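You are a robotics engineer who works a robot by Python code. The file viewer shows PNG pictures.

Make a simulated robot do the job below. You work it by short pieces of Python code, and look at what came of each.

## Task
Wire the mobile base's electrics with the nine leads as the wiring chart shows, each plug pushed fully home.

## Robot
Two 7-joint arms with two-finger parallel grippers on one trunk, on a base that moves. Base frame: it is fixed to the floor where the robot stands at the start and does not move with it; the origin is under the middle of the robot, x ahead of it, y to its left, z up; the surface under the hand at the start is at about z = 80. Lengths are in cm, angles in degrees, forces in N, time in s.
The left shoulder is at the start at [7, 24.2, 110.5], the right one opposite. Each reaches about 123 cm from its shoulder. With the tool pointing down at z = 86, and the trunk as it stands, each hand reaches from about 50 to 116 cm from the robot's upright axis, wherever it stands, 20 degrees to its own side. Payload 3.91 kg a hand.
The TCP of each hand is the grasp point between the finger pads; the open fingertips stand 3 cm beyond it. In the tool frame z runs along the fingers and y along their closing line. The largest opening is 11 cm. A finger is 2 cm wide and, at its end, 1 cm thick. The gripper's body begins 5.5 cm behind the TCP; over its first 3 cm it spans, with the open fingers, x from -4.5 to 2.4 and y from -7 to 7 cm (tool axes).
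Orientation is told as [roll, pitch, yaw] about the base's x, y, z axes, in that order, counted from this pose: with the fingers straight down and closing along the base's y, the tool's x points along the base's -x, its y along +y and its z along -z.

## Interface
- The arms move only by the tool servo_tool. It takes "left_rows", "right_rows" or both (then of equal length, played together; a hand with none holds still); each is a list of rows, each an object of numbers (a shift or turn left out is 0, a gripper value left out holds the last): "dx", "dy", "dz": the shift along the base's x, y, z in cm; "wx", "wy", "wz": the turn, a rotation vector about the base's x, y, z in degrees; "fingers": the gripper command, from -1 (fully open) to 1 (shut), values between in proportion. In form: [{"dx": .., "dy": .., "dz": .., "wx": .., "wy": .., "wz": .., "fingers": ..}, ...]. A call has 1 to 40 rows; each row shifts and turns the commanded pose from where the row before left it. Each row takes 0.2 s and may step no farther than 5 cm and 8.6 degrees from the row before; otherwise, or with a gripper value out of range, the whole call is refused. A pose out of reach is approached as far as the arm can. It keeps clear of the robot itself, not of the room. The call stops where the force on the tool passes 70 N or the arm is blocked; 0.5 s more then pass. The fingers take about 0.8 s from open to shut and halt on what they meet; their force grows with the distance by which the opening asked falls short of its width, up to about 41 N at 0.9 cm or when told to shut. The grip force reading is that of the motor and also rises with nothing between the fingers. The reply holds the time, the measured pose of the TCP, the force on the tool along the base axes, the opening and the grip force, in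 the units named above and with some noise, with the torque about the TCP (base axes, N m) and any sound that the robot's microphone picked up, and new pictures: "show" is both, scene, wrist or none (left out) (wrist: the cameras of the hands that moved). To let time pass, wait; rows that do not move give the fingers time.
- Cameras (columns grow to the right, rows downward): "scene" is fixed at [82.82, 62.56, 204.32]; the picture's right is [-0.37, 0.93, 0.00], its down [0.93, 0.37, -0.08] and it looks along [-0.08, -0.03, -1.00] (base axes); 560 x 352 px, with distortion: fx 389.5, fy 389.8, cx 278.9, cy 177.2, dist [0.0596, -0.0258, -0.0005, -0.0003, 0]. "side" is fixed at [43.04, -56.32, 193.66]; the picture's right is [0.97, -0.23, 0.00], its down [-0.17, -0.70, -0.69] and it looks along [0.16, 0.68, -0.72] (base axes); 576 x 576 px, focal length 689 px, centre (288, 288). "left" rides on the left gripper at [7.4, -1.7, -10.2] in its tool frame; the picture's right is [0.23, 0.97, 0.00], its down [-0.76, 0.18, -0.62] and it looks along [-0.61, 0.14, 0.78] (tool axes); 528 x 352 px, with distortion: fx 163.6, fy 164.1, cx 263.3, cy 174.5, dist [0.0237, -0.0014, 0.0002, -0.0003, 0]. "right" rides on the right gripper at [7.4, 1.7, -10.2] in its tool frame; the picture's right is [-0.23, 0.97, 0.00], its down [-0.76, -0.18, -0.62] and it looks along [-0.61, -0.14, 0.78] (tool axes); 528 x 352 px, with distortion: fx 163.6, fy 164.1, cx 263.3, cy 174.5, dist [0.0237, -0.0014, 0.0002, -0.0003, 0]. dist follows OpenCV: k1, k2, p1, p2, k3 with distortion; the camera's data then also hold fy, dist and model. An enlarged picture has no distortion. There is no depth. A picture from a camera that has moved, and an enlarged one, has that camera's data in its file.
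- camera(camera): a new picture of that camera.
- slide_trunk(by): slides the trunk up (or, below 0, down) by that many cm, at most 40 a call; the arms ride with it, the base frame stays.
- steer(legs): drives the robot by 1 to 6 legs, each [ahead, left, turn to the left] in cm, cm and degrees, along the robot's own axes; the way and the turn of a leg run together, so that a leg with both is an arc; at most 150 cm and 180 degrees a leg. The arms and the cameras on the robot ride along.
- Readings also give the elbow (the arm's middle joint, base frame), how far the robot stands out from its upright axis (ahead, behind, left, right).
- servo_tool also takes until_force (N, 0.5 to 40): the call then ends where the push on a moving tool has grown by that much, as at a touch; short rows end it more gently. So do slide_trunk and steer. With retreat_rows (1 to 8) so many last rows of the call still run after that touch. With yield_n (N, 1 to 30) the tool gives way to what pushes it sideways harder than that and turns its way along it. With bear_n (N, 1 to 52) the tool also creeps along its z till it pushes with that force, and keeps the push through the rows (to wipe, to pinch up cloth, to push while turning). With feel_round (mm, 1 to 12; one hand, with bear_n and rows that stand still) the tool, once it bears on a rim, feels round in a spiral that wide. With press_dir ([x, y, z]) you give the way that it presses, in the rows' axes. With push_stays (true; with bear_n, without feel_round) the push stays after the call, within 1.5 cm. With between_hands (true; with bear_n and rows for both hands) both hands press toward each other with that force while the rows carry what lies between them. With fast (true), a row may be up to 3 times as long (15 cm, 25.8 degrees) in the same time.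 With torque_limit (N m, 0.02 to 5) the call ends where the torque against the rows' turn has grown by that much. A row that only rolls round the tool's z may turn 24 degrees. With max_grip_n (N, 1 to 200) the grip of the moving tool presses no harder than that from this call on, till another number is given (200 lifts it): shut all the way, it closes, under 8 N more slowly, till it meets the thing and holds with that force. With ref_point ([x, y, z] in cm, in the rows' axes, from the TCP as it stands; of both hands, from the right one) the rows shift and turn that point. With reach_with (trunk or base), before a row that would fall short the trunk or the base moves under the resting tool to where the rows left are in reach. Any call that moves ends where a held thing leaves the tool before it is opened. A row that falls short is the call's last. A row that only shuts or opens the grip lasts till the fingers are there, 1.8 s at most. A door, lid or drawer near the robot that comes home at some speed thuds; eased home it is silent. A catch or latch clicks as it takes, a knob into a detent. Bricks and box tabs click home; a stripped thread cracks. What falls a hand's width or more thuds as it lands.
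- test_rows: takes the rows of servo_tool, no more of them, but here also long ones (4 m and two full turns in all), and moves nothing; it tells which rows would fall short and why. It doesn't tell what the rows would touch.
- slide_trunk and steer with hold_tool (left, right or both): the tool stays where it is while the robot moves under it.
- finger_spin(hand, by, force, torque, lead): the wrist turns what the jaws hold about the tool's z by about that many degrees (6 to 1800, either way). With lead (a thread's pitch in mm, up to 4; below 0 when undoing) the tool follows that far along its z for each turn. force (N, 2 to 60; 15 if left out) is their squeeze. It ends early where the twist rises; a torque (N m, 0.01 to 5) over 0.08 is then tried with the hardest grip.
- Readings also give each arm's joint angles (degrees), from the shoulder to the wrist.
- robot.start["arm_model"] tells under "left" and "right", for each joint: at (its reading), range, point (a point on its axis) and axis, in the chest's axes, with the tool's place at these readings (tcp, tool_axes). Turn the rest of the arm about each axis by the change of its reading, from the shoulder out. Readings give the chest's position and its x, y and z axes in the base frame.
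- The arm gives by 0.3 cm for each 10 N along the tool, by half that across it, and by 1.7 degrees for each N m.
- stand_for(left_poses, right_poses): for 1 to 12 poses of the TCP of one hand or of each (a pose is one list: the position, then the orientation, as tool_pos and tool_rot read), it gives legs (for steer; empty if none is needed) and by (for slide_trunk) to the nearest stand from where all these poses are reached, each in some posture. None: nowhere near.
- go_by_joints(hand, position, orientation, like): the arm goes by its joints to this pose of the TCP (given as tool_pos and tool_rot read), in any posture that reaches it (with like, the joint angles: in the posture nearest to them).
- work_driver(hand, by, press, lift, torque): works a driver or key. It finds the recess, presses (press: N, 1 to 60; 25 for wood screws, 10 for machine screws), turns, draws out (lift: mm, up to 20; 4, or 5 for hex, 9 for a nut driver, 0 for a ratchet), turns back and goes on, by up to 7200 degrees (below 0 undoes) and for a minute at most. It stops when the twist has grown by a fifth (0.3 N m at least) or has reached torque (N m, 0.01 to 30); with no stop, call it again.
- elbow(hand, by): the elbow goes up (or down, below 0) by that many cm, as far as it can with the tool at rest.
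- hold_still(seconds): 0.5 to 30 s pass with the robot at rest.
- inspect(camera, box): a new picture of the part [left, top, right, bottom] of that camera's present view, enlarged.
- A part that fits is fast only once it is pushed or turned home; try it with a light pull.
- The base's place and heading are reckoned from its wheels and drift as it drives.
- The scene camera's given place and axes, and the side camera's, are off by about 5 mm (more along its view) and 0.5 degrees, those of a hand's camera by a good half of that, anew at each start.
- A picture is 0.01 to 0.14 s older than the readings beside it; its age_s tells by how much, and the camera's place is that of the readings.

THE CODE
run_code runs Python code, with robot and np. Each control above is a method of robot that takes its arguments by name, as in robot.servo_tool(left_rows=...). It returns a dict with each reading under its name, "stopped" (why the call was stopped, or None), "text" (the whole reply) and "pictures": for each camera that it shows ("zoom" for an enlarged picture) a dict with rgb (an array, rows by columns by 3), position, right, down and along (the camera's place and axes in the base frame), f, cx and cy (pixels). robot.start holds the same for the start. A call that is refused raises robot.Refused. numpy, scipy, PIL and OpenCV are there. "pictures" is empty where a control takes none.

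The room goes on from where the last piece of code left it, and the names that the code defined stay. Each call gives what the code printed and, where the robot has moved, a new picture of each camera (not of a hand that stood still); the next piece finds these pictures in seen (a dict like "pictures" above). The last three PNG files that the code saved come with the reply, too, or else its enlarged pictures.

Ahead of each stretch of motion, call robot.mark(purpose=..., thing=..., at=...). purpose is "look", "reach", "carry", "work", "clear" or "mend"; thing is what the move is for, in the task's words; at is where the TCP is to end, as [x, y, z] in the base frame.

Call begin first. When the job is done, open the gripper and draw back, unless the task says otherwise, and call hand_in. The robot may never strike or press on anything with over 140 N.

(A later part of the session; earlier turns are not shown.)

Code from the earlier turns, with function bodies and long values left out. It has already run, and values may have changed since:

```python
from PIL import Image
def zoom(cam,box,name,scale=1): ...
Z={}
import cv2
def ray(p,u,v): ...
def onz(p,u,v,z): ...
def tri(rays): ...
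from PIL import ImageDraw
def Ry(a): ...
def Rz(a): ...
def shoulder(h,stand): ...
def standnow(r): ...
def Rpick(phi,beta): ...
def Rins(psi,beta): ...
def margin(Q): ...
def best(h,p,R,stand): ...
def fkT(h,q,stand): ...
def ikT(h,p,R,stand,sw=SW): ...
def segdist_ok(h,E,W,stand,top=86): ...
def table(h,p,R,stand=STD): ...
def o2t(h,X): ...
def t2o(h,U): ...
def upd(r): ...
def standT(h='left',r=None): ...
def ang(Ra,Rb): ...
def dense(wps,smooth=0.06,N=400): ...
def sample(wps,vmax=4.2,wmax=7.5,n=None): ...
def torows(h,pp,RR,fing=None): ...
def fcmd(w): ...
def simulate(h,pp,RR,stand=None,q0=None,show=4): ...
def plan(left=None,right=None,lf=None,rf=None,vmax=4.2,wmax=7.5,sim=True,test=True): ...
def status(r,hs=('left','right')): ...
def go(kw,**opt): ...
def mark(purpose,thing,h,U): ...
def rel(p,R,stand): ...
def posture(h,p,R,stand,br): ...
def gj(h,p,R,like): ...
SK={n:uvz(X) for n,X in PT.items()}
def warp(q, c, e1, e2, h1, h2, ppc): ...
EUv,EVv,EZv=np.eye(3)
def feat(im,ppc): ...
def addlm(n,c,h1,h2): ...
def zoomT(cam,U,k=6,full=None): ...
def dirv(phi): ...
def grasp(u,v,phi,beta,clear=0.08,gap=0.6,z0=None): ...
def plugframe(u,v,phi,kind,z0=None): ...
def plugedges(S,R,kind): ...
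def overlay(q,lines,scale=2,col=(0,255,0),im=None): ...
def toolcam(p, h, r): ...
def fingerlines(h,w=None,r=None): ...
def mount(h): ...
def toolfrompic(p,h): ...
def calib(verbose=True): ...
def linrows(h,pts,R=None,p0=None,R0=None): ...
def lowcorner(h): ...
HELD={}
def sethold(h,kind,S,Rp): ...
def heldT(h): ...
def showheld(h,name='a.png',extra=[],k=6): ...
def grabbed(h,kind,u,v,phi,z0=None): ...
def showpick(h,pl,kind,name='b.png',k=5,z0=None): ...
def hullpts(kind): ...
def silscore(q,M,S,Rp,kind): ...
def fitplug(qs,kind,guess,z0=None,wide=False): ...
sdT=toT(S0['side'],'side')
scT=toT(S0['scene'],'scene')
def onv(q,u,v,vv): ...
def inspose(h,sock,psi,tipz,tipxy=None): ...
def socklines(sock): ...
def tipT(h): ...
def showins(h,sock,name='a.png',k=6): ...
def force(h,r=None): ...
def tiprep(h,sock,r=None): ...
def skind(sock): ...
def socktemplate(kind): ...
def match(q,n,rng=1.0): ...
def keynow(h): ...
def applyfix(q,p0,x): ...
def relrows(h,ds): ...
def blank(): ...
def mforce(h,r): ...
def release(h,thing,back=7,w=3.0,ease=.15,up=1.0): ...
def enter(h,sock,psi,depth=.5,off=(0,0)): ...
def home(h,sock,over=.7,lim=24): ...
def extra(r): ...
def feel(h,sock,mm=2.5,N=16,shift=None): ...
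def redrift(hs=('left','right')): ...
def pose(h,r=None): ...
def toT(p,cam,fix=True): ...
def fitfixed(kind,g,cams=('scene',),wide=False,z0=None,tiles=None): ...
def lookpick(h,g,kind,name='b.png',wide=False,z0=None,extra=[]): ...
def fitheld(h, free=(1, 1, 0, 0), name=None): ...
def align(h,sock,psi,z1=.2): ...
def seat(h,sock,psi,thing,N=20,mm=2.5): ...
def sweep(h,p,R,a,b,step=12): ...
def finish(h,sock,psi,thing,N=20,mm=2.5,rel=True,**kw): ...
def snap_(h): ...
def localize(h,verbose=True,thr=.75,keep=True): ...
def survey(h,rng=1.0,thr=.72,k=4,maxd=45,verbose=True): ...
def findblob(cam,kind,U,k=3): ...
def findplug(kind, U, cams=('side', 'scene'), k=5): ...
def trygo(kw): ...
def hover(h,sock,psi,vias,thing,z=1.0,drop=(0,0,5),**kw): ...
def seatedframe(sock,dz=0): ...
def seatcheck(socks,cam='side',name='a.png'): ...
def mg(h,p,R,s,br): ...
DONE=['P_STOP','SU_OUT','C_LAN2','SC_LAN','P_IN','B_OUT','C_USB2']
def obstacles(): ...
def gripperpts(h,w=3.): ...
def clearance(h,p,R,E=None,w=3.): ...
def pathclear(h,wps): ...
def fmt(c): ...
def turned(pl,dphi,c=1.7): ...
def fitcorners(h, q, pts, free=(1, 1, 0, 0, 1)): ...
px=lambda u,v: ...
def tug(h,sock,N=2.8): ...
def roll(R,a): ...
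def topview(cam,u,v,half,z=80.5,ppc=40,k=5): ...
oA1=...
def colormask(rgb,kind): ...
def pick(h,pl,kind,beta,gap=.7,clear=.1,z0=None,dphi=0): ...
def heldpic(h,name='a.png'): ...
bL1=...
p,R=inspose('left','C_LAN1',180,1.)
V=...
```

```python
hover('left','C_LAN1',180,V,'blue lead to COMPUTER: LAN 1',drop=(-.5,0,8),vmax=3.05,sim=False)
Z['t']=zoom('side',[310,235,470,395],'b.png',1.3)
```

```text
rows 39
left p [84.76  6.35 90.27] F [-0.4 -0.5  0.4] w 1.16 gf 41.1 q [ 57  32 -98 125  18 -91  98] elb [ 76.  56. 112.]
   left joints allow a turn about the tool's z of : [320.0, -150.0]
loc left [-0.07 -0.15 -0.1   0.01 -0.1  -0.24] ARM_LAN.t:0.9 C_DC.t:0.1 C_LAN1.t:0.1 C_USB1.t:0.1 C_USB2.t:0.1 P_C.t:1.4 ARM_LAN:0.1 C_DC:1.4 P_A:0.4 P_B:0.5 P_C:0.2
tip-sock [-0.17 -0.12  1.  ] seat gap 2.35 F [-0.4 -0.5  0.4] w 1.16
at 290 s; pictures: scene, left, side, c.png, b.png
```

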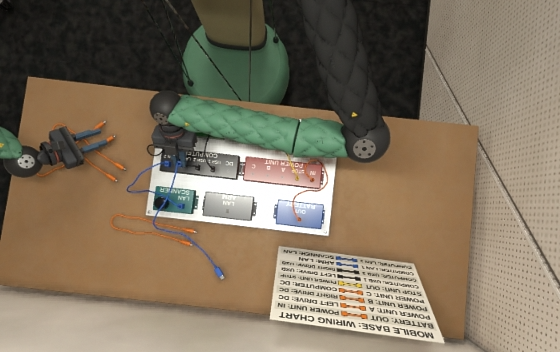

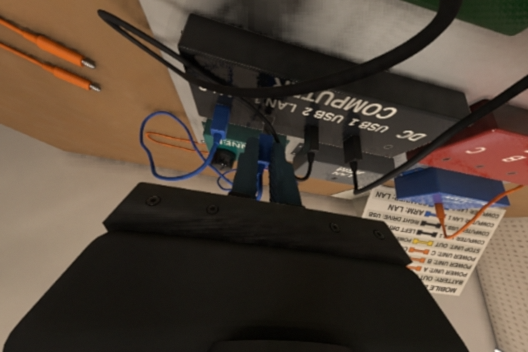

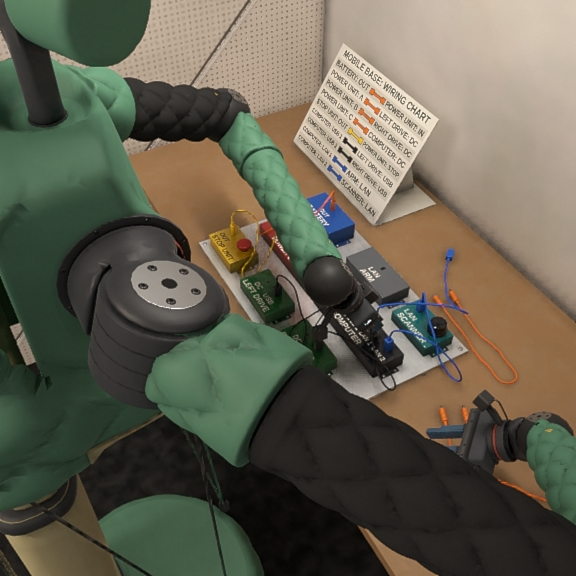

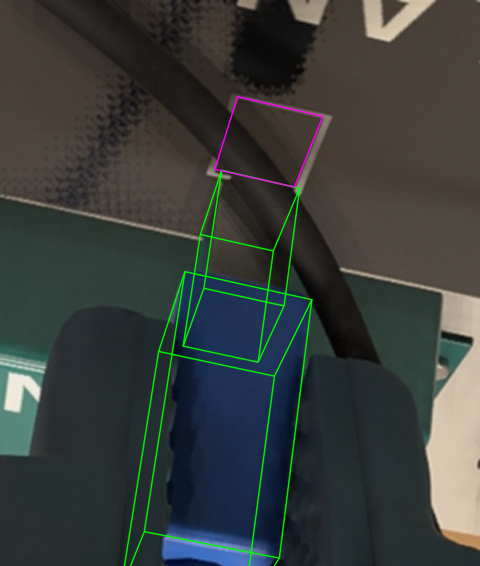

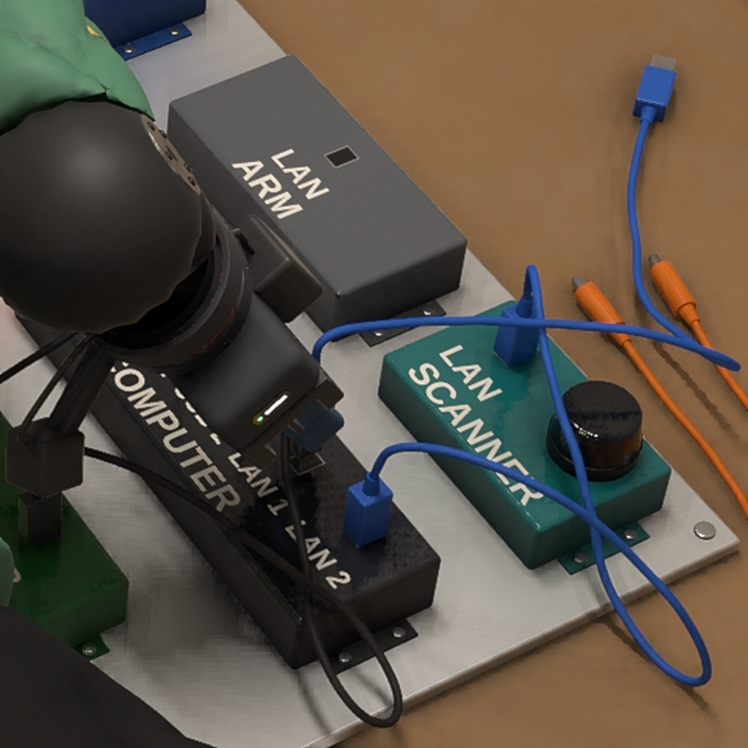

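```python
ok=finish('left','C_LAN1',180,'blue plug into COMPUTER: LAN 1',mm=3,back=5,up=6,w=2.3); print(ok)
if ok:
    DONE.append('C_LAN1'); b2=findplug('b',onz(scT,221,273,80.6),cams=('side','scene'))
    for be in (55,50):
        p,R=grasp(*b2,be,gap=.65); q,E,m=posture('left',p,R,standT(),0); print(be,q.round(),E.round(),m.round(),fmt(clearance('left',p,R,E)))
```

```text
tip-sock [-0.02  0.05  0.17] seat gap 1.52 F [-1.3 -0.9  0.9] w 1.16
tip-sock [ 0.03 -0.01 -1.19] seat gap 0.16 F [-0.2 -0.6  1.4] w 1.16
   the left tool went since the first touch : [-0.1, -0.08, -0.9]
   heard : snap
  STOP: stopped in row 3 (left hand): it sank and bears again, or is held from two sides; the commanded pose is now th
tug: stopped in row 6 (left hand): th F0 [-0.2 -0.6  1.4] F [-0.7  0.3 -0.9] rose -0.00 None
tip-sock [ 0.03 -0.   -1.2 ] seat gap 0.15 F [-0.7  0.3 -0.9] w 1.16
left p [81.86  6.41 97.99] F [-0.1 -0.4 -1. ] w 2.26 gf 0.1 q [  59   31  -95  133   20 -100   98] elb [ 77.  56. 113.]
   left joints allow a turn about the tool's z of : [320.0, -150.0]
True
found (118.8, 21.49, 43.6)
55 [  73.   18. -116.   79.   28.  -86.  -51.] [ 86.  45. 122.] 29.0 lump-table 2.9, ball-SC_LAN 3.0, forearm-SC_LAN 3.5, body-table 3.8
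50 [  73.   20. -114.   79.   31.  -84.  -54.] [ 85.  46. 122.] 31.0 lump-table 3.8, body-table 4.5, ball-SC_LAN 4.7, body-ARM 4.9
at 298 s; pictures: scene, left, side, a.png, b.png
```

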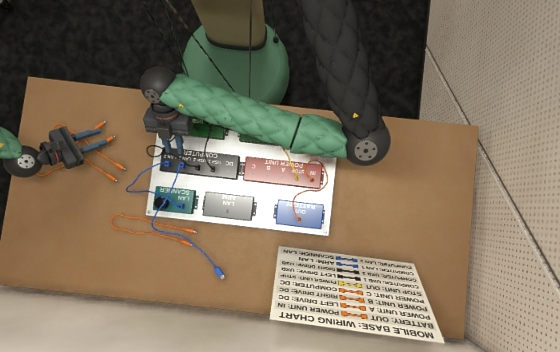

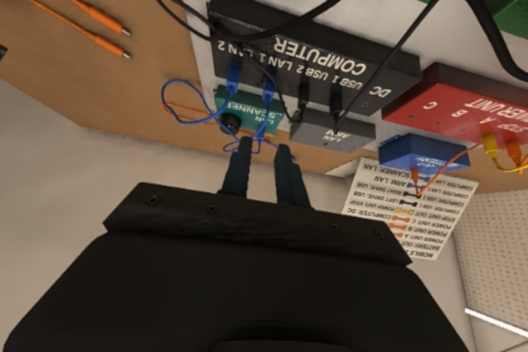

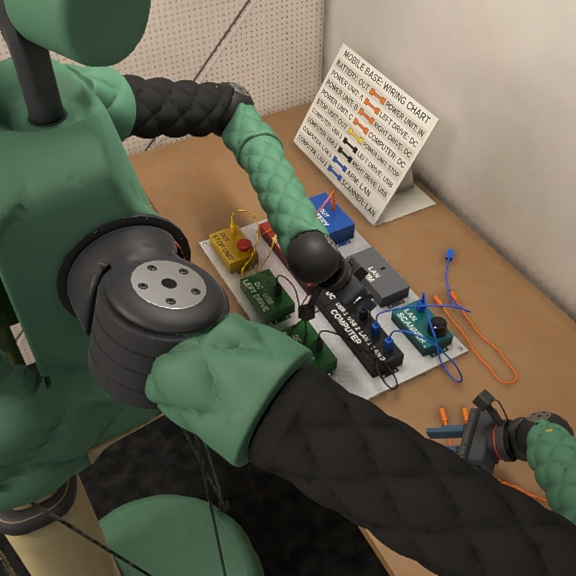

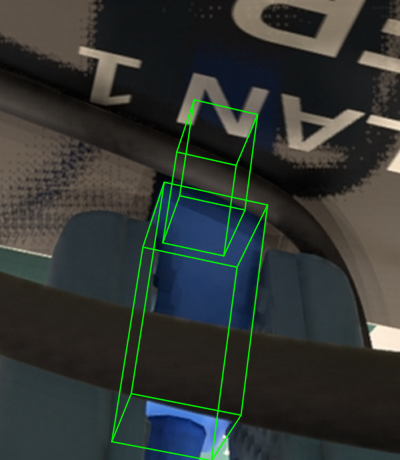

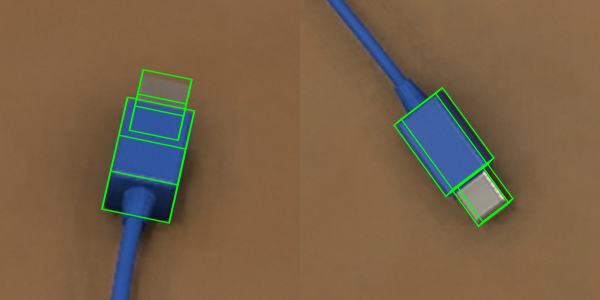

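```python
seatcheck(['C_USB1','C_USB2','C_LAN1','C_LAN2','SC_LAN'],'side','a.png')
localize('left'); q=toT(zoomT('left',SK['C_LAN1']+[0,-2.3,1.3],4.5),'left')
im=cv2.resize(np.clip((q['rgb']/255.)**.7*290,0,255).astype(np.uint8),None,fx=2,fy=2,interpolation=cv2.INTER_CUBIC)
for s in('C_LAN1','C_LAN2'):
    S,Rp=seatedframe(s); im=overlay(q,plugedges(S,Rp,'b')[:2],im=im)
Image.fromarray(im).save('b.png')
```

```text
loc left [ 0.08 -0.1   0.05 -0.02 -0.16 -0.22] ARM_LAN.t:0.4 C_DC.t:0.1 C_LAN1.t:0.2 C_LAN2.t:0.2 C_USB1.t:0.2 C_USB2.t:0.1 P_A.t:0.2 P_B.t:0.4 P_C.t:0.7 SC_LAN.t:0.9 ARM_LAN:0.3 C_DC:1.1 P_B:1.0 P_C:0.4
at 298 s; pictures: a.png, b.png
```

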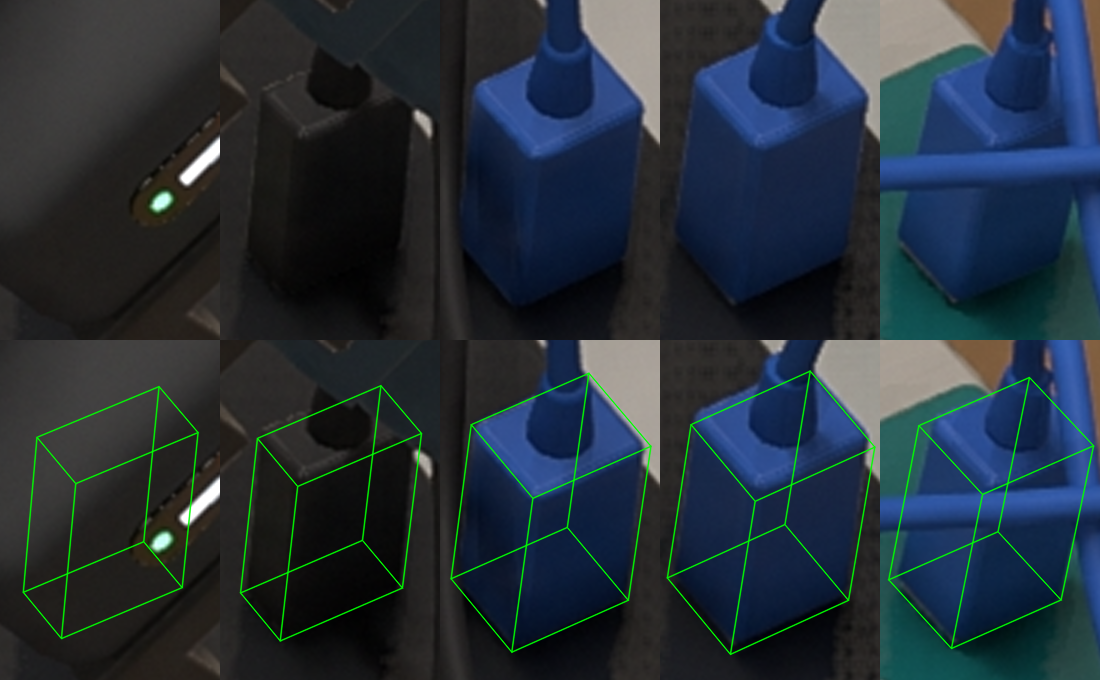

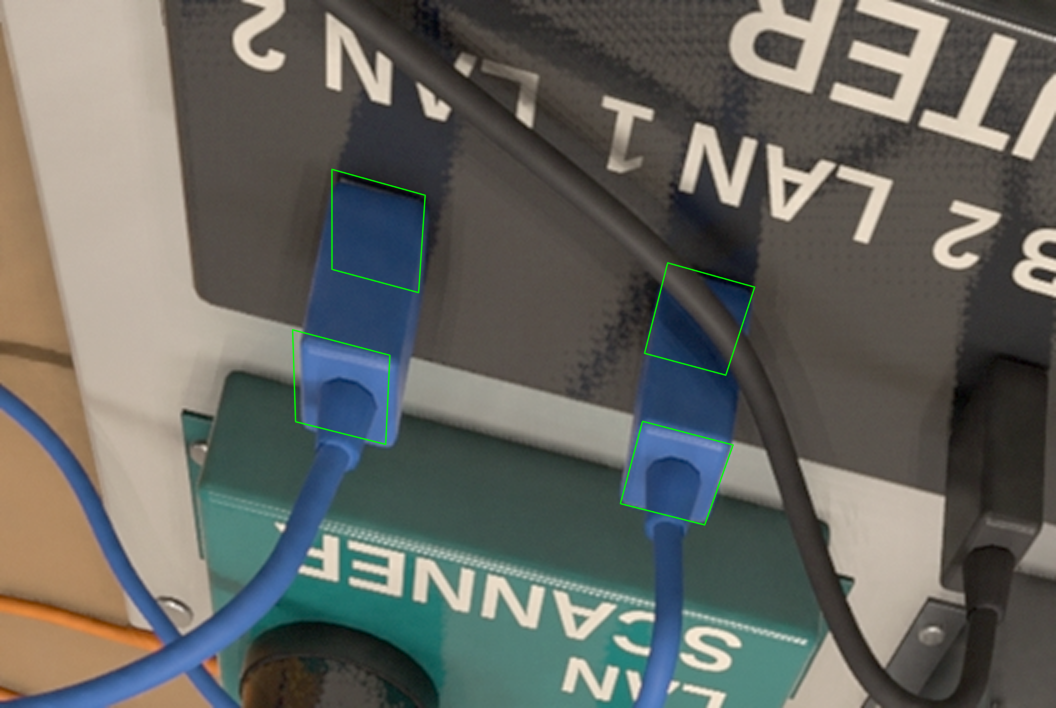

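```python
pB,RB=grasp(*b2,53,gap=.65)
W=[([92,10,104],Rpick(130,-15)),([105,15,101],Rpick(70,22)),(pB+[-1,0,9],Rpick(46,48)),(pB+[0,0,3.5],RB)]
mark('reach','blue lead, second plug','left',pB)
if pathclear('left',W)>2.5 and trygo(plan(left=W,test=False,lf=fcmd(3.1))): b2=lookpick('left',b2,'b','a.png')
```

```text
path clearance 6.6 ball-SC_LAN at row 25/25
  left 0 [ 60  31 -96 132  22 -98  99] elb [ 78  56 114] m12 
  left 4 [ 70  37 -95 130  40 -80  76] elb [ 78  61 122] m13 
  left 8 [ 79  39 -96 121  66 -71  36] elb [ 79  63 129] m22 
  left 12 [ 82  35 -97 110  79 -79   1] elb [ 82  59 131] m33 
  left 16 [  87   29 -106  102   77  -86  -25] elb [ 85  54 135] m28 
  left 20 [  89   24 -115   94   60  -88  -44] elb [ 87  50 135] m27 
  left 24 [  84   17 -127   83   41  -82  -46] elb [ 88  44 131] m20 
  left 25 [  82   17 -125   82   38  -83  -47] elb [ 88  44 129] m21 
rows 25
left p [116.07  18.92  86.13] F [-0.5 -0.2 -0.1] w 3.07 gf 0.0 q [  84   18 -126   85   39  -84  -45] elb [ 88.  45. 130.]
   left joints allow a turn about the tool's z of : [130.0, -290.0]
plug (118.83, 21.59, 42.3) was (118.8, 21.49, 43.6)
at 304 s; pictures: scene, left, side, a.png
```

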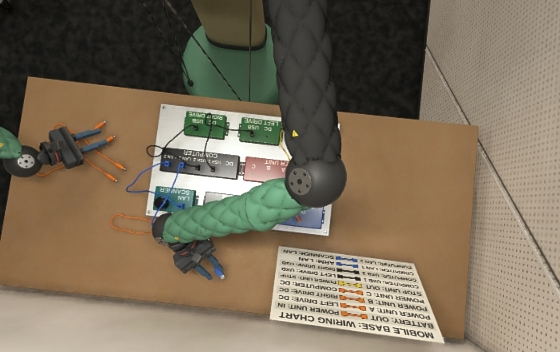

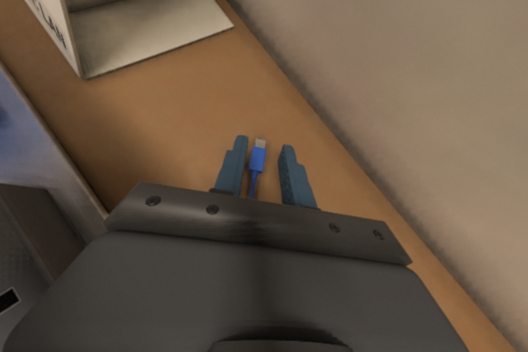

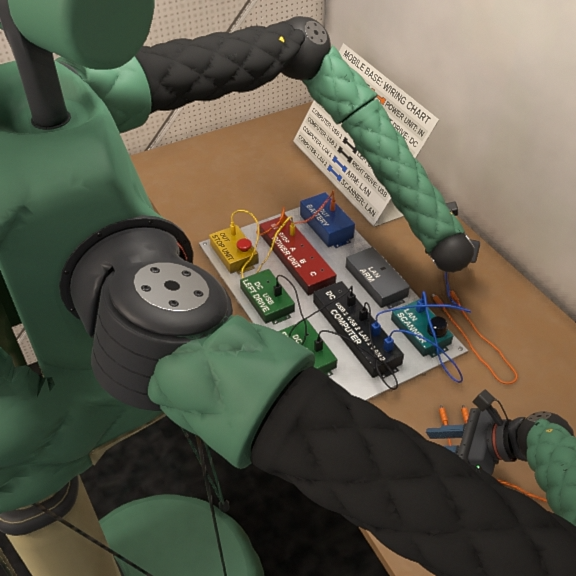

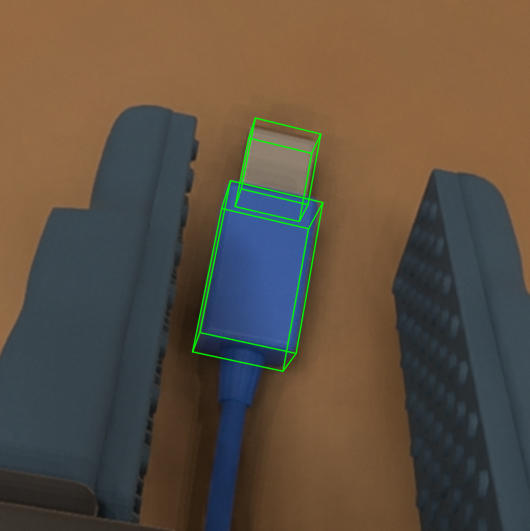

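```python
if pick('left',b2,'b',53,gap=.65):
    fitheld('left'); qh=heldpic('left'); p0,R0=pose('left'); p,R=inspose('left','ARM_LAN',90,1.); print(fmt(clearance('left',p-[0,0,2.3],R)))
    V=[(p0+[-.5,.5,8],Rpick(46,44)),([106,24,99],Rpick(72,-5))]
    if pathclear('left',V+[(p+[0,0,4],R),(p,R)])>2.5: hover('left','ARM_LAN',90,V,'blue lead to ARM: LAN',drop=(0,0,4),sim=False)
```

```text
pre [0.13 0.05 0.33] [-0.4  0.3  0.2] plug moved [0.03 0.05] 0.3
left p [116.09  19.2   82.66] F [-0.6 -0.6 -0.5] w 1.47 gf 41.0 q [  79   18 -124   82   34  -82  -47] elb [ 88.  45. 126.]
   left joints allow a turn about the tool's z of : [130.0, -290.0]
err [-0.04  0.06 -0.05] corner [117.42  20.4   80.05]
held fit [0.033 0.001 0.    0.   ]
finger-ARM 3.1, cam-B 4.3, cam-B_OUT 4.5, body-ARM 6.7
path clearance 5.1 lump-table at row 1/18
rows 18
left p [98.85 23.75 90.6 ] F [-0.2  0.5 -0.3] w 1.47 gf 41.0 q [ 64  53 -91 105  97 -45 -50] elb [ 68.  72. 122.]
   left joints allow a turn about the tool's z of : [120.0, -260.0]
loc left [ 0.04 -0.06 -0.2  -0.18  0.15 -0.18] ARM_LAN.t:1.0 C_DC.t:0.1 C_USB1.t:0.4 RD_DC.t:0.8 RD_USB.t:0.5 ARM_LAN:0.2 C_DC:0.9 RD_DC:0.4
tip-sock [0.08 0.15 1.15] seat gap 2.50 F [-0.2  0.5 -0.3] w 1.47
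at 310 s; pictures: scene, left, side, a.png, c.png
```

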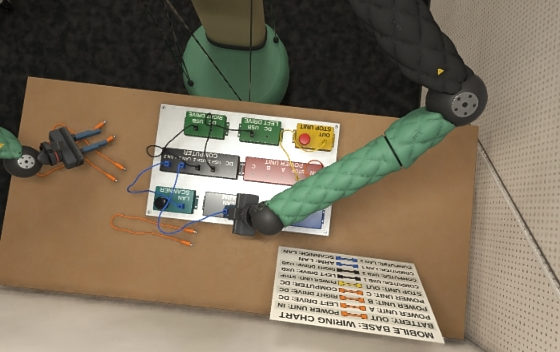

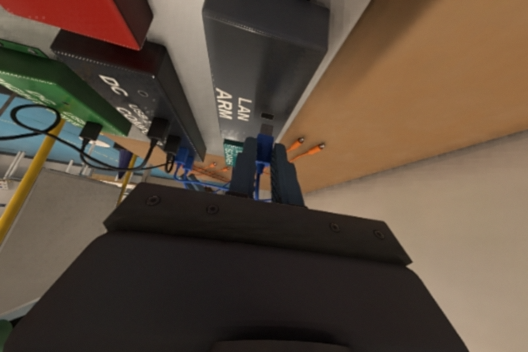

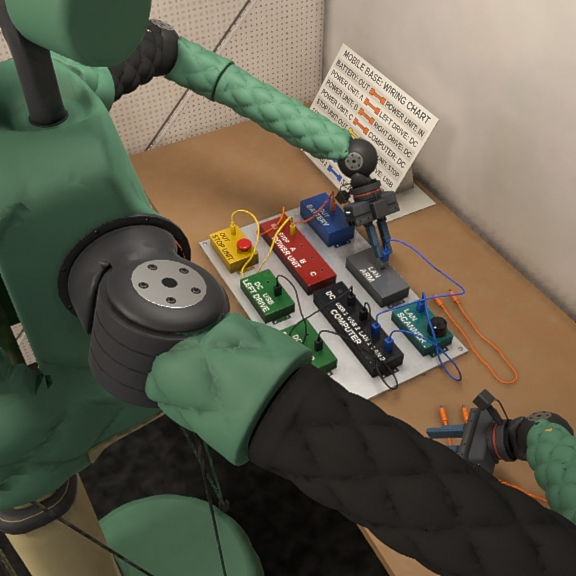

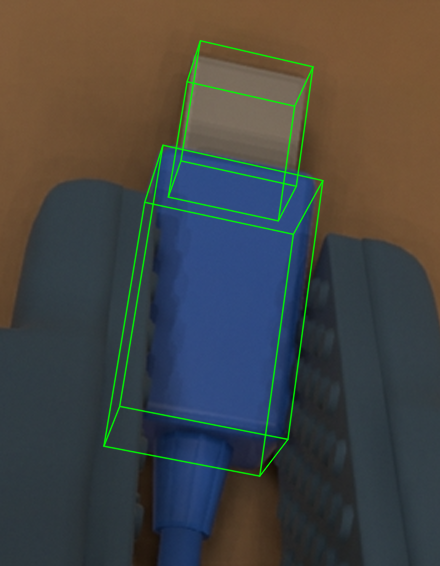

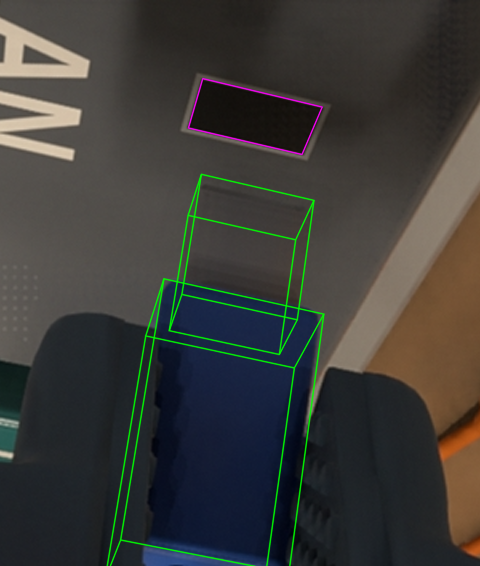

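```python
ok=finish('left','ARM_LAN',90,'blue plug into ARM: LAN',mm=3,back=5,up=6); print(ok)
if ok: DONE.append('ARM_LAN')
ps=[toT(robot.inspect(camera='scene',box=bx)['pictures']['zoom'],'scene') for bx in ([20,90,220,216],[80,170,280,296],[160,90,360,216])]
def tview(ps,u0,u1,v0,v1,z,ppc,name):
    out=None
    for q in ps:
        im,ok=warp(q,[(u0+u1)/2,(v0+v1)/2,z],EUv,EVv,(u1-u0)/2,(v1-v0)/2,ppc); out=im if out is None else np.where(ok[...,None],im,out)
    im=Image.fromarray(out); dr=ImageDraw.Draw(im,'RGBA')
    for a in range(int(np.ceil(u0/10)*10),int(u1),10): y=(u1-a)*ppc; dr.line([(0,y),(im.width,y)],fill=(255,255,255,60)); dr.text((2,y-11),str(a),fill=(0,255,255,255))
    for b in range(int(np.ceil(v0/10)*10),int(v1),10): x=(v1-b)*ppc; dr.line([(x,0),(x,im.height)],fill=(255,255,255,60)); dr.text((x+2,2),str(b),fill=(0,255,255,255))
    im.save(name)
tview(ps,64,120,-44,54,82,11,'b.png'); Z['t']=zoom('side',[370,235,530,395],'c.png',1.2)
```

```text
tip-sock [-0.04 -0.1   0.2 ] seat gap 1.55 F [ 0.   0.4 -1.4] w 1.47
tip-sock [-0.02 -0.03 -1.26] seat gap 0.09 F [-1.1 -0.4  2. ] w 1.47
   the left tool went since the first touch : [-0.01, 0.29, -0.73]
   heard : snap
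  STOP: stopped in row 3 (left hand): it sank and bears again, or is held from two sides; the commanded pose is now th
tug: stopped in row 7 (left hand): th F0 [-1.1 -0.4  2. ] F [ 0.1  2.5 -2.9] rose -0.00 None
tip-sock [-0.03 -0.03 -1.26] seat gap 0.09 F [ 0.1  2.5 -2.9] w 1.47
left p [99.11 26.97 97.82] F [-0.1  0.1  0. ] w 2.96 gf 0.0 q [ 65  58 -86 108 104 -50 -55] elb [ 65.  75. 125.]
   left joints allow a turn about the tool's z of : [120.0, -260.0]
True
at 320 s; pictures: scene, left, side, a.png, b.png, c.png
```

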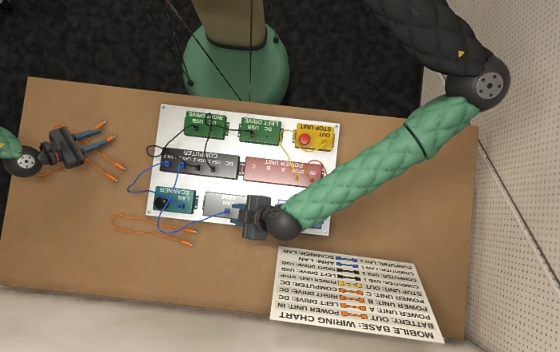

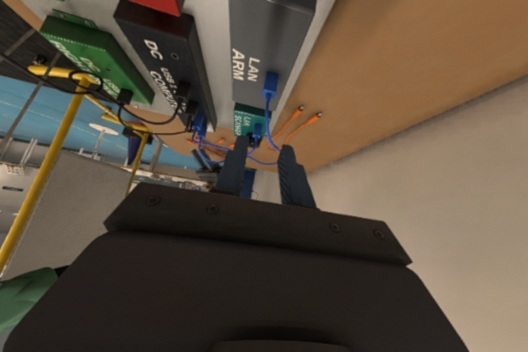

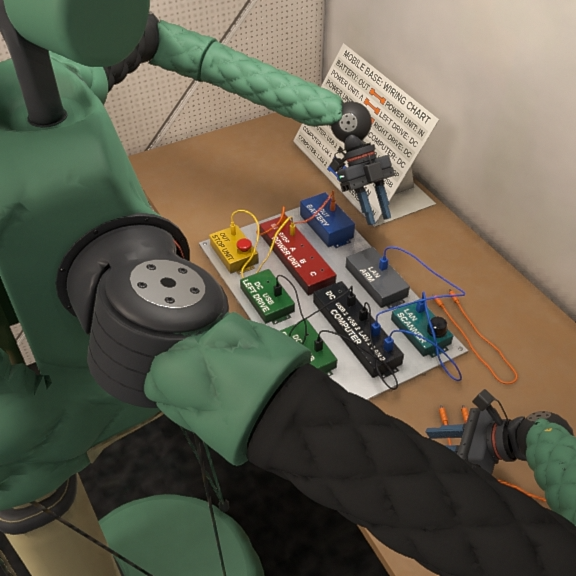

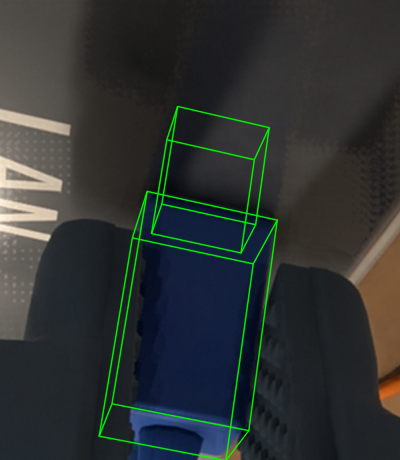

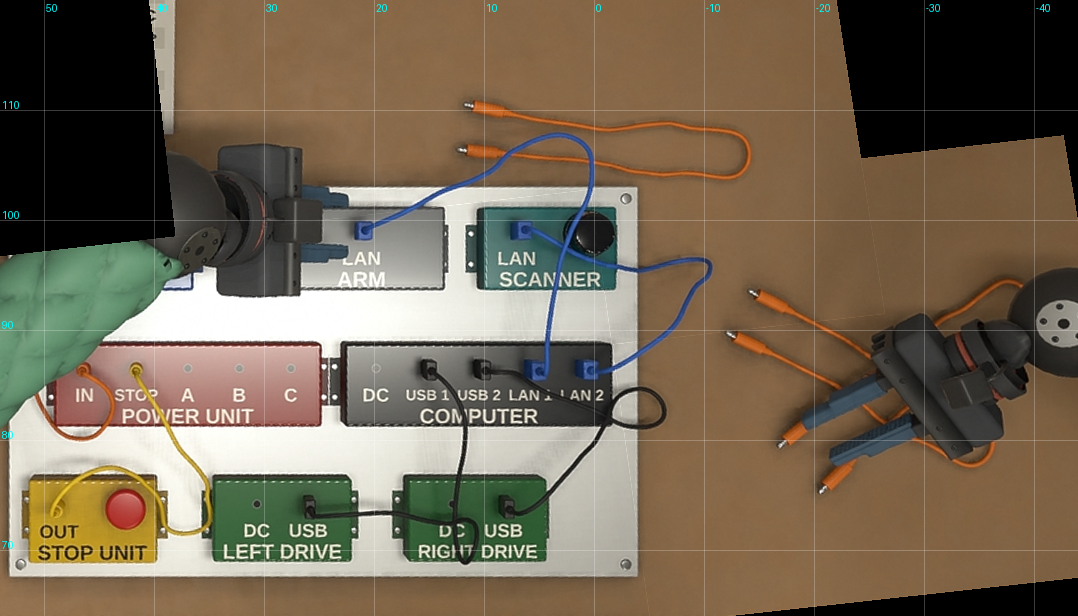

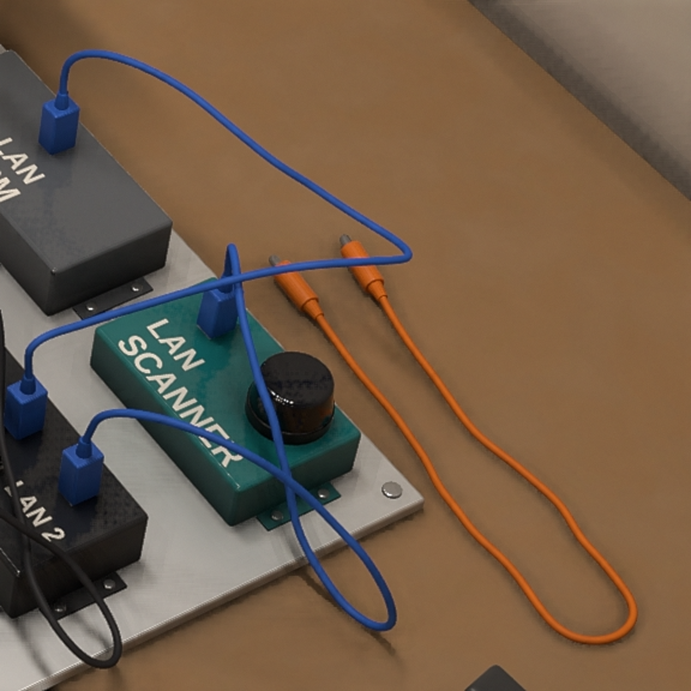

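```python
oA1=lookpick('right',oA1,'o','b.png')
mark('reach','top orange lead on the right, first plug','right',grasp(*oA1,55)[0])
if pick('right',oA1,'o',55,gap=.65):
    fitheld('right'); qh=heldpic('right'); p0,R0=pose('right'); p,R=inspose('right','C_DC',175,1.); print(fmt(clearance('right',p-[0,0,2.],R,w=2.4)))
    W1=[(p0+[1,-1,8],Rpick(128,50)),([88,-25,108],Rpick(122,30)),([93,-25,128],Rpick(115,5)),([99,-17,143],Rpick(118,-22))]
    V=[([108,5,143],Rpick(128,-35)),([115,28,139],Rpick(140,-35)),([116,31,127],Rpick(145,-35)),([112,29,118],Rpick(152,-35)),([96,23,104],Rpick(170,-35))]
    print(pathclear('right',W1+V+[(p+[0,0,6],R),(p,R)])); kw=plan(right=W1+V+[(p+[0,0,6],R),(p,R)],vmax=3.5,test=False)
    WL=[([100,42,105],Rpick(80,-20)),([100,66,105],Rpick(45,20))]; pathclear('left',WL); plan(left=WL,test=False)
```

```text
plug (80.02, -18.07, 129.5) was (80.01, -18.0, 129.3)
pre [-0.17  0.18  0.37] [ 0.8 -0.6 -1.4] plug moved [-0.11  0.1 ] -0.5
right p [ 82.46 -20.92  82.61] F [ 1.  -0.2  0.8] w 0.98 gf 40.3 q [  69   58 -114  100  -46   60 -118] elb [ 65. -62. 125.]
   right joints allow a turn about the tool's z of : [310.0, -60.0]
err [ 0.1  -0.01 -0.03] corner [ 81.26 -19.47  80.07]
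held fit [-0.016  0.012  0.     0.   ]
finger-C_USB1 1.7, finger-C 3.2, finger-P 3.5, cam-LD_USB 3.7
path clearance 3.0 finger-C_USB1 at row 45/45
2.993922929273699
  right 0 [  69   57 -113   99  -45   61 -118] elb [ 65 -61 125] m33 
  right 4 [  79   64 -113  109  -52   62 -105] elb [ 62 -64 132] m33 
  right 8 [  89   70 -107  117  -66   69  -85] elb [ 58 -67 137] m27 
  right 12 [ 95  69 -96 120 -74  82 -66] elb [ 59 -66 140] m23 
  right 16 [109  61 -97 118 -80  96 -59] elb [ 64 -63 147] m18 
  right 20 [ 130   44 -114  112  -81   97  -57] elb [ 69 -52 164] m18 
  right 24 [ 130   26 -118  104  -84   93  -57] elb [ 75 -38 169] m21 
  right 28 [ 127   13 -115   92  -85   93  -60] elb [ 80 -26 169] m22 
  right 32 [ 121    0 -113   77  -86   92  -67] elb [ 83 -14 165] m23 
  right 36 [ 111   -7 -110   69  -95   89  -70] elb [ 86  -8 156] m16 
  right 40 [ 103   -3 -110   79 -107   85  -67] elb [ 89 -11 149] m20 
  right 44 [ 100    3 -115   97 -117   79  -62] elb [ 90 -17 146] m26 
  right 48 [  97    5 -120  112 -127   78  -54] elb [ 90 -19 143] m27 
  right 52 [  90    3 -126  116 -137   81  -47] elb [ 90 -18 135] m21 
  right 54 [  86    4 -126  114 -140   81  -48] elb [ 90 -18 132] m21 
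rows 54
path clearance 11.0 cam-B_OUT at row 1/14
  left 0 [ 64  57 -85 106 105 -50 -56] elb [ 66  74 124] m38 
  left 4 [ 70  63 -83 106 101 -68 -59] elb [ 63  77 129] m38 
  left 8 [ 69  69 -79 105  84 -81 -76] elb [ 58  80 130] m33 
  left 12 [ 65  75 -76 106  65 -78 -97] elb [ 52  82 131] m36 
  left 14 [  61   76  -73  106   61  -77 -101] elb [ 51  83 131] m37 
rows 14
at 324 s; pictures: scene, right, side, b.png, a.png
```

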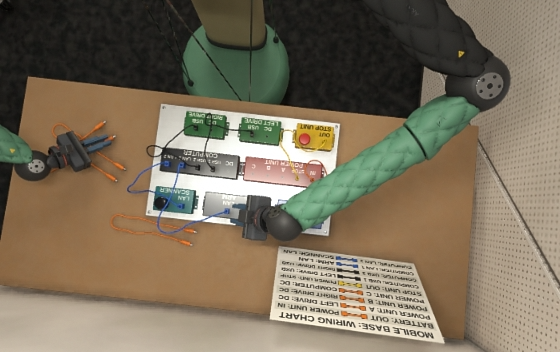

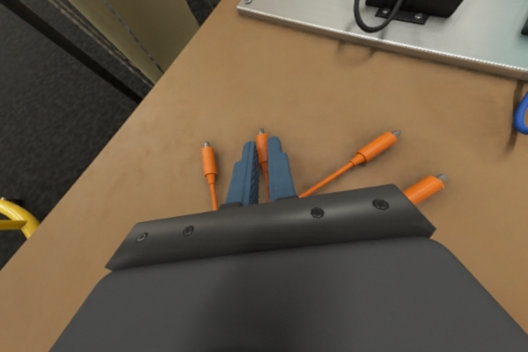

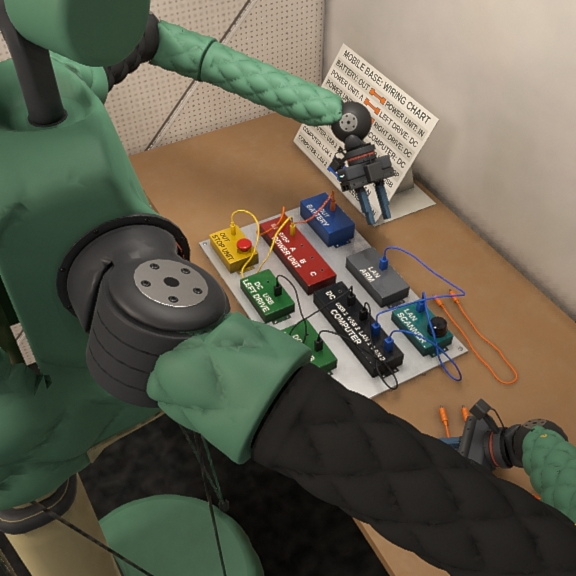

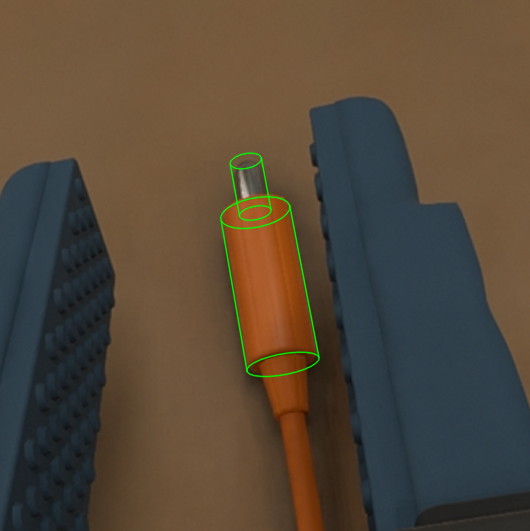

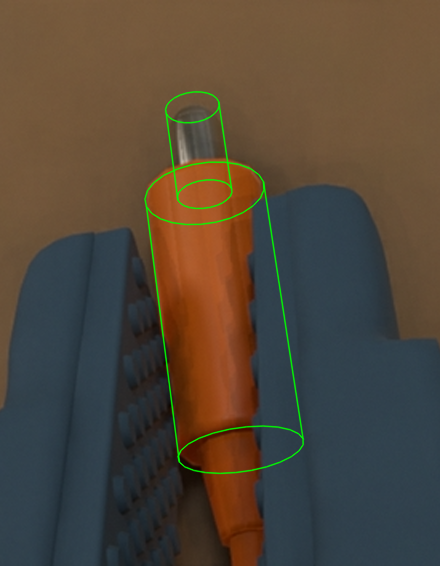

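```python
mark('carry','orange lead, lifted over the panel','right',W1[-1][0])
W1=[(p0+[1,-1,8],Rpick(128,50)),([87,-25,108],Rpick(122,30)),([89,-23,127],Rpick(115,5)),([96,-17,142],Rpick(118,-22))]
trygo(plan(right=W1,left=WL,vmax=3.0,test=False,sim=False))
Z['t']=zoom('side',[330,130,576,376],'b.png',1)
```

```text
rows 24
left p [ 99.89  66.14 105.16] F [-0.5 -0.1  0. ] w 2.96 gf 0.1 q [ 78  78 -92 108  63 -73 -99] elb [ 51.  83. 135.]
right p [ 96.15 -17.12 142.18] F [-0.3  0.1 -0.8] w 0.99 gf 40.8 q [ 126   48 -106  118  -83  102  -54] elb [ 68. -56. 159.]
   left joints allow a turn about the tool's z of : [70.0, -270.0]
   right joints allow a turn about the tool's z of : [230.0, -110.0]
at 330 s; pictures: scene, right, left, side, b.png
```

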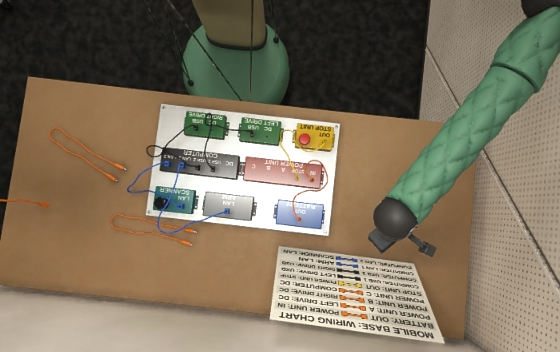

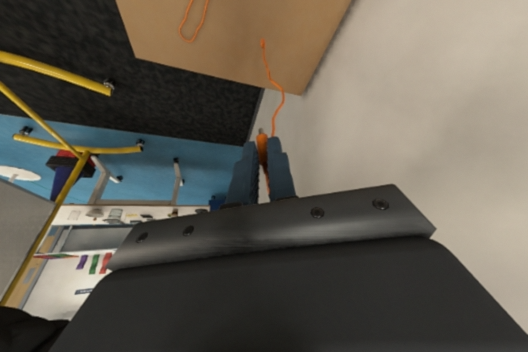

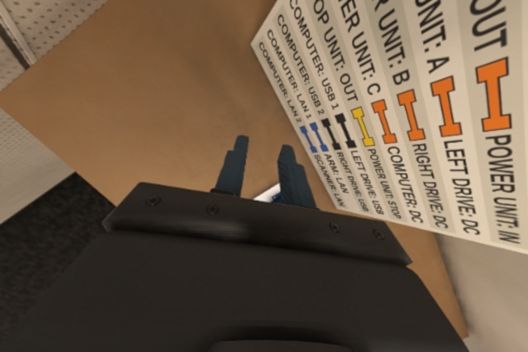

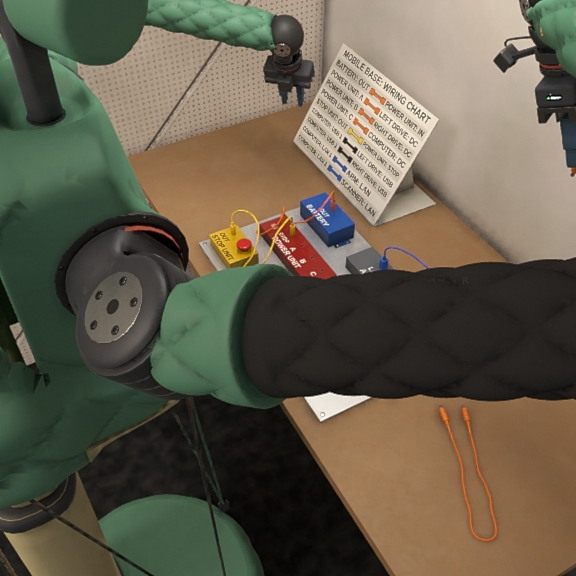

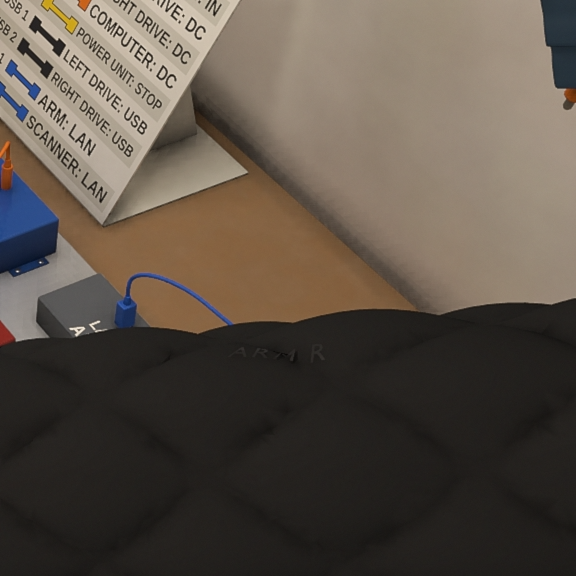

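```python
X,e=tri([ray(toT(seen['scene'],'scene'),43,204.5),ray(toT(seen['right'],'right'),263,44)]); print(X,e,X-pose('right')[0]); blank()
```

```text
[102.32067049 -25.46221339  98.71666915] [0.07302772660364533, 0.07302772660366656] [  6.17485879  -8.33848269 -43.46562897]
at 330 s; pictures: z.png
```

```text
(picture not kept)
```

```python
V=[([107,8,142],Rpick(128,-33)),([114,30,138],Rpick(140,-35)),([115,33,127],Rpick(145,-35)),([111,31,118],Rpick(152,-35)),([96,24,104],Rpick(170,-35))]
hover('right','C_DC',175,V,'orange lead to COMPUTER: DC',drop=(0,0,6),vmax=3.2,sim=False)
```

```text
rows 39
right p [84.37 20.37 89.88] F [ 0.3 -0.1  0. ] w 0.99 gf 41.3 q [  92    0 -131  116 -138   78  -40] elb [ 90. -14. 137.]
   right joints allow a turn about the tool's z of : [250.0, -150.0]
loc right [-0.01 -0.1  -0.24  0.07 -0.12  0.27] B_OUT.t:0.9 C_DC.t:0.2 C_LAN1.t:0.1 C_USB1.t:0.1 C_USB2.t:0.0 P_B.t:1.6 P_C.t:1.5 SC_LAN.t:0.4 C_DC:1.7 P_A:1.7 P_B:1.2 P_C:0.3
tip-sock [-0.35 -0.1   0.67] seat gap 1.67 F [ 0.3 -0.1  0. ] w 0.99
at 339 s; pictures: scene, right, side, c.png
```

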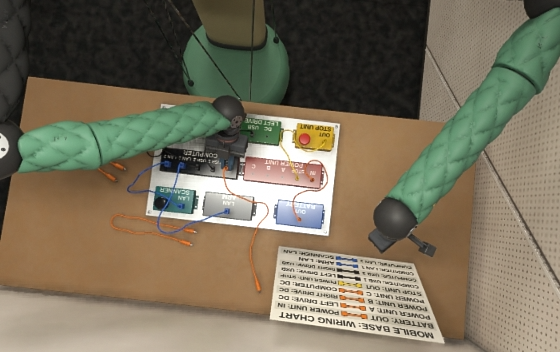

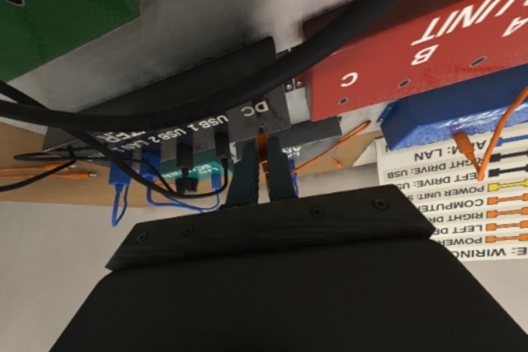

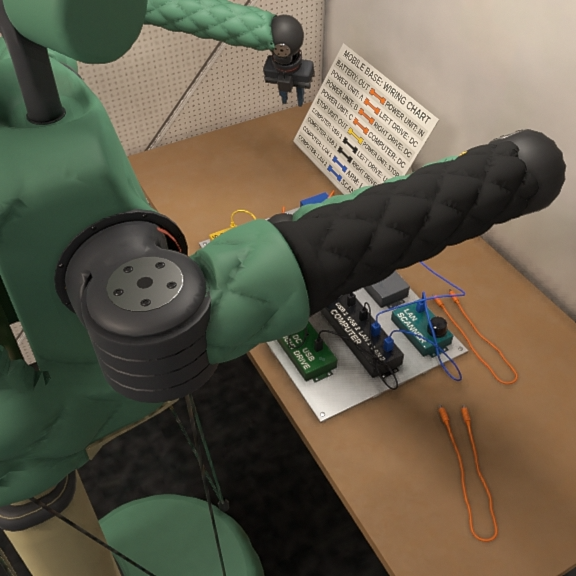

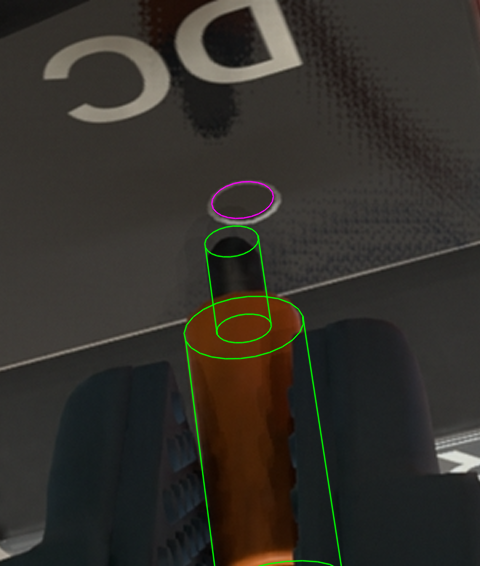

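```python
import inspect as _i
print(pose('right')); print(pose('left')); print(HELD)
```

```text
(array([84.31876018, 20.20553229, 89.66213084]), array([[-8.13960355e-01,  9.06015729e-02,  5.73811725e-01],
       [ 7.43076107e-02,  9.95887121e-01, -5.18384151e-02],
       [-5.76148349e-01,  4.44163583e-04, -8.17345021e-01]]))
(array([ 99.9097578 ,  66.16085294, 105.14175783]), array([[ 0.66221408,  0.70944473,  0.24116528],
       [ 0.66714973, -0.70476021,  0.24129707],
       [ 0.34115063,  0.00110303, -0.940008  ]]))
{'right': {'kind': 'o', 'S': array([0.49752158, 0.01201129, 4.21521784]), 'R': array([[ 8.19594461e-01,  5.20178678e-16,  5.72944081e-01],
       [ 9.03673297e-17,  1.00000000e+00,  3.98031087e-16],
       [-5.72944081e-01,  4.97546318e-16,  8.19594461e-01]])}}
at 339 s; pictures: none, as the robot has not moved
```

```python
ok=finish('right','C_DC',175,'orange plug into COMPUTER: DC',mm=3,back=5,up=6,w=2.3); print(ok)
if ok: DONE.append('C_DC')
```

```text
tip-sock [0.11 0.05 0.36] seat gap 1.36 F [ 0.5 -0.4  0.6] w 0.99
tip-sock [ 0.09  0.01 -0.93] seat gap 0.07 F [-0.6  1.1  0.4] w 0.99
   the right tool went since the first touch : [-0.12, 0.01, -0.73]
   heard : snap
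  STOP: stopped in row 3 (right hand): it sank and bears again, or is held from two sides; the commanded pose is now t
tug: stopped in row 6 (right hand): t F0 [-0.6  1.1  0.4] F [-1.7 -0.2 -3.3] rose 0.00 None
tip-sock [ 0.09  0.01 -0.93] seat gap 0.07 F [-1.7 -0.2 -3.3] w 0.99
right p [81.57 20.91 97.96] F [0.1 0.5 0. ] w 2.3 gf 0.1 q [  97   -1 -126  123 -134   84  -39] elb [ 90. -14. 142.]
   right joints allow a turn about the tool's z of : [250.0, -150.0]
True
at 348 s; pictures: scene, right, side, a.png
```

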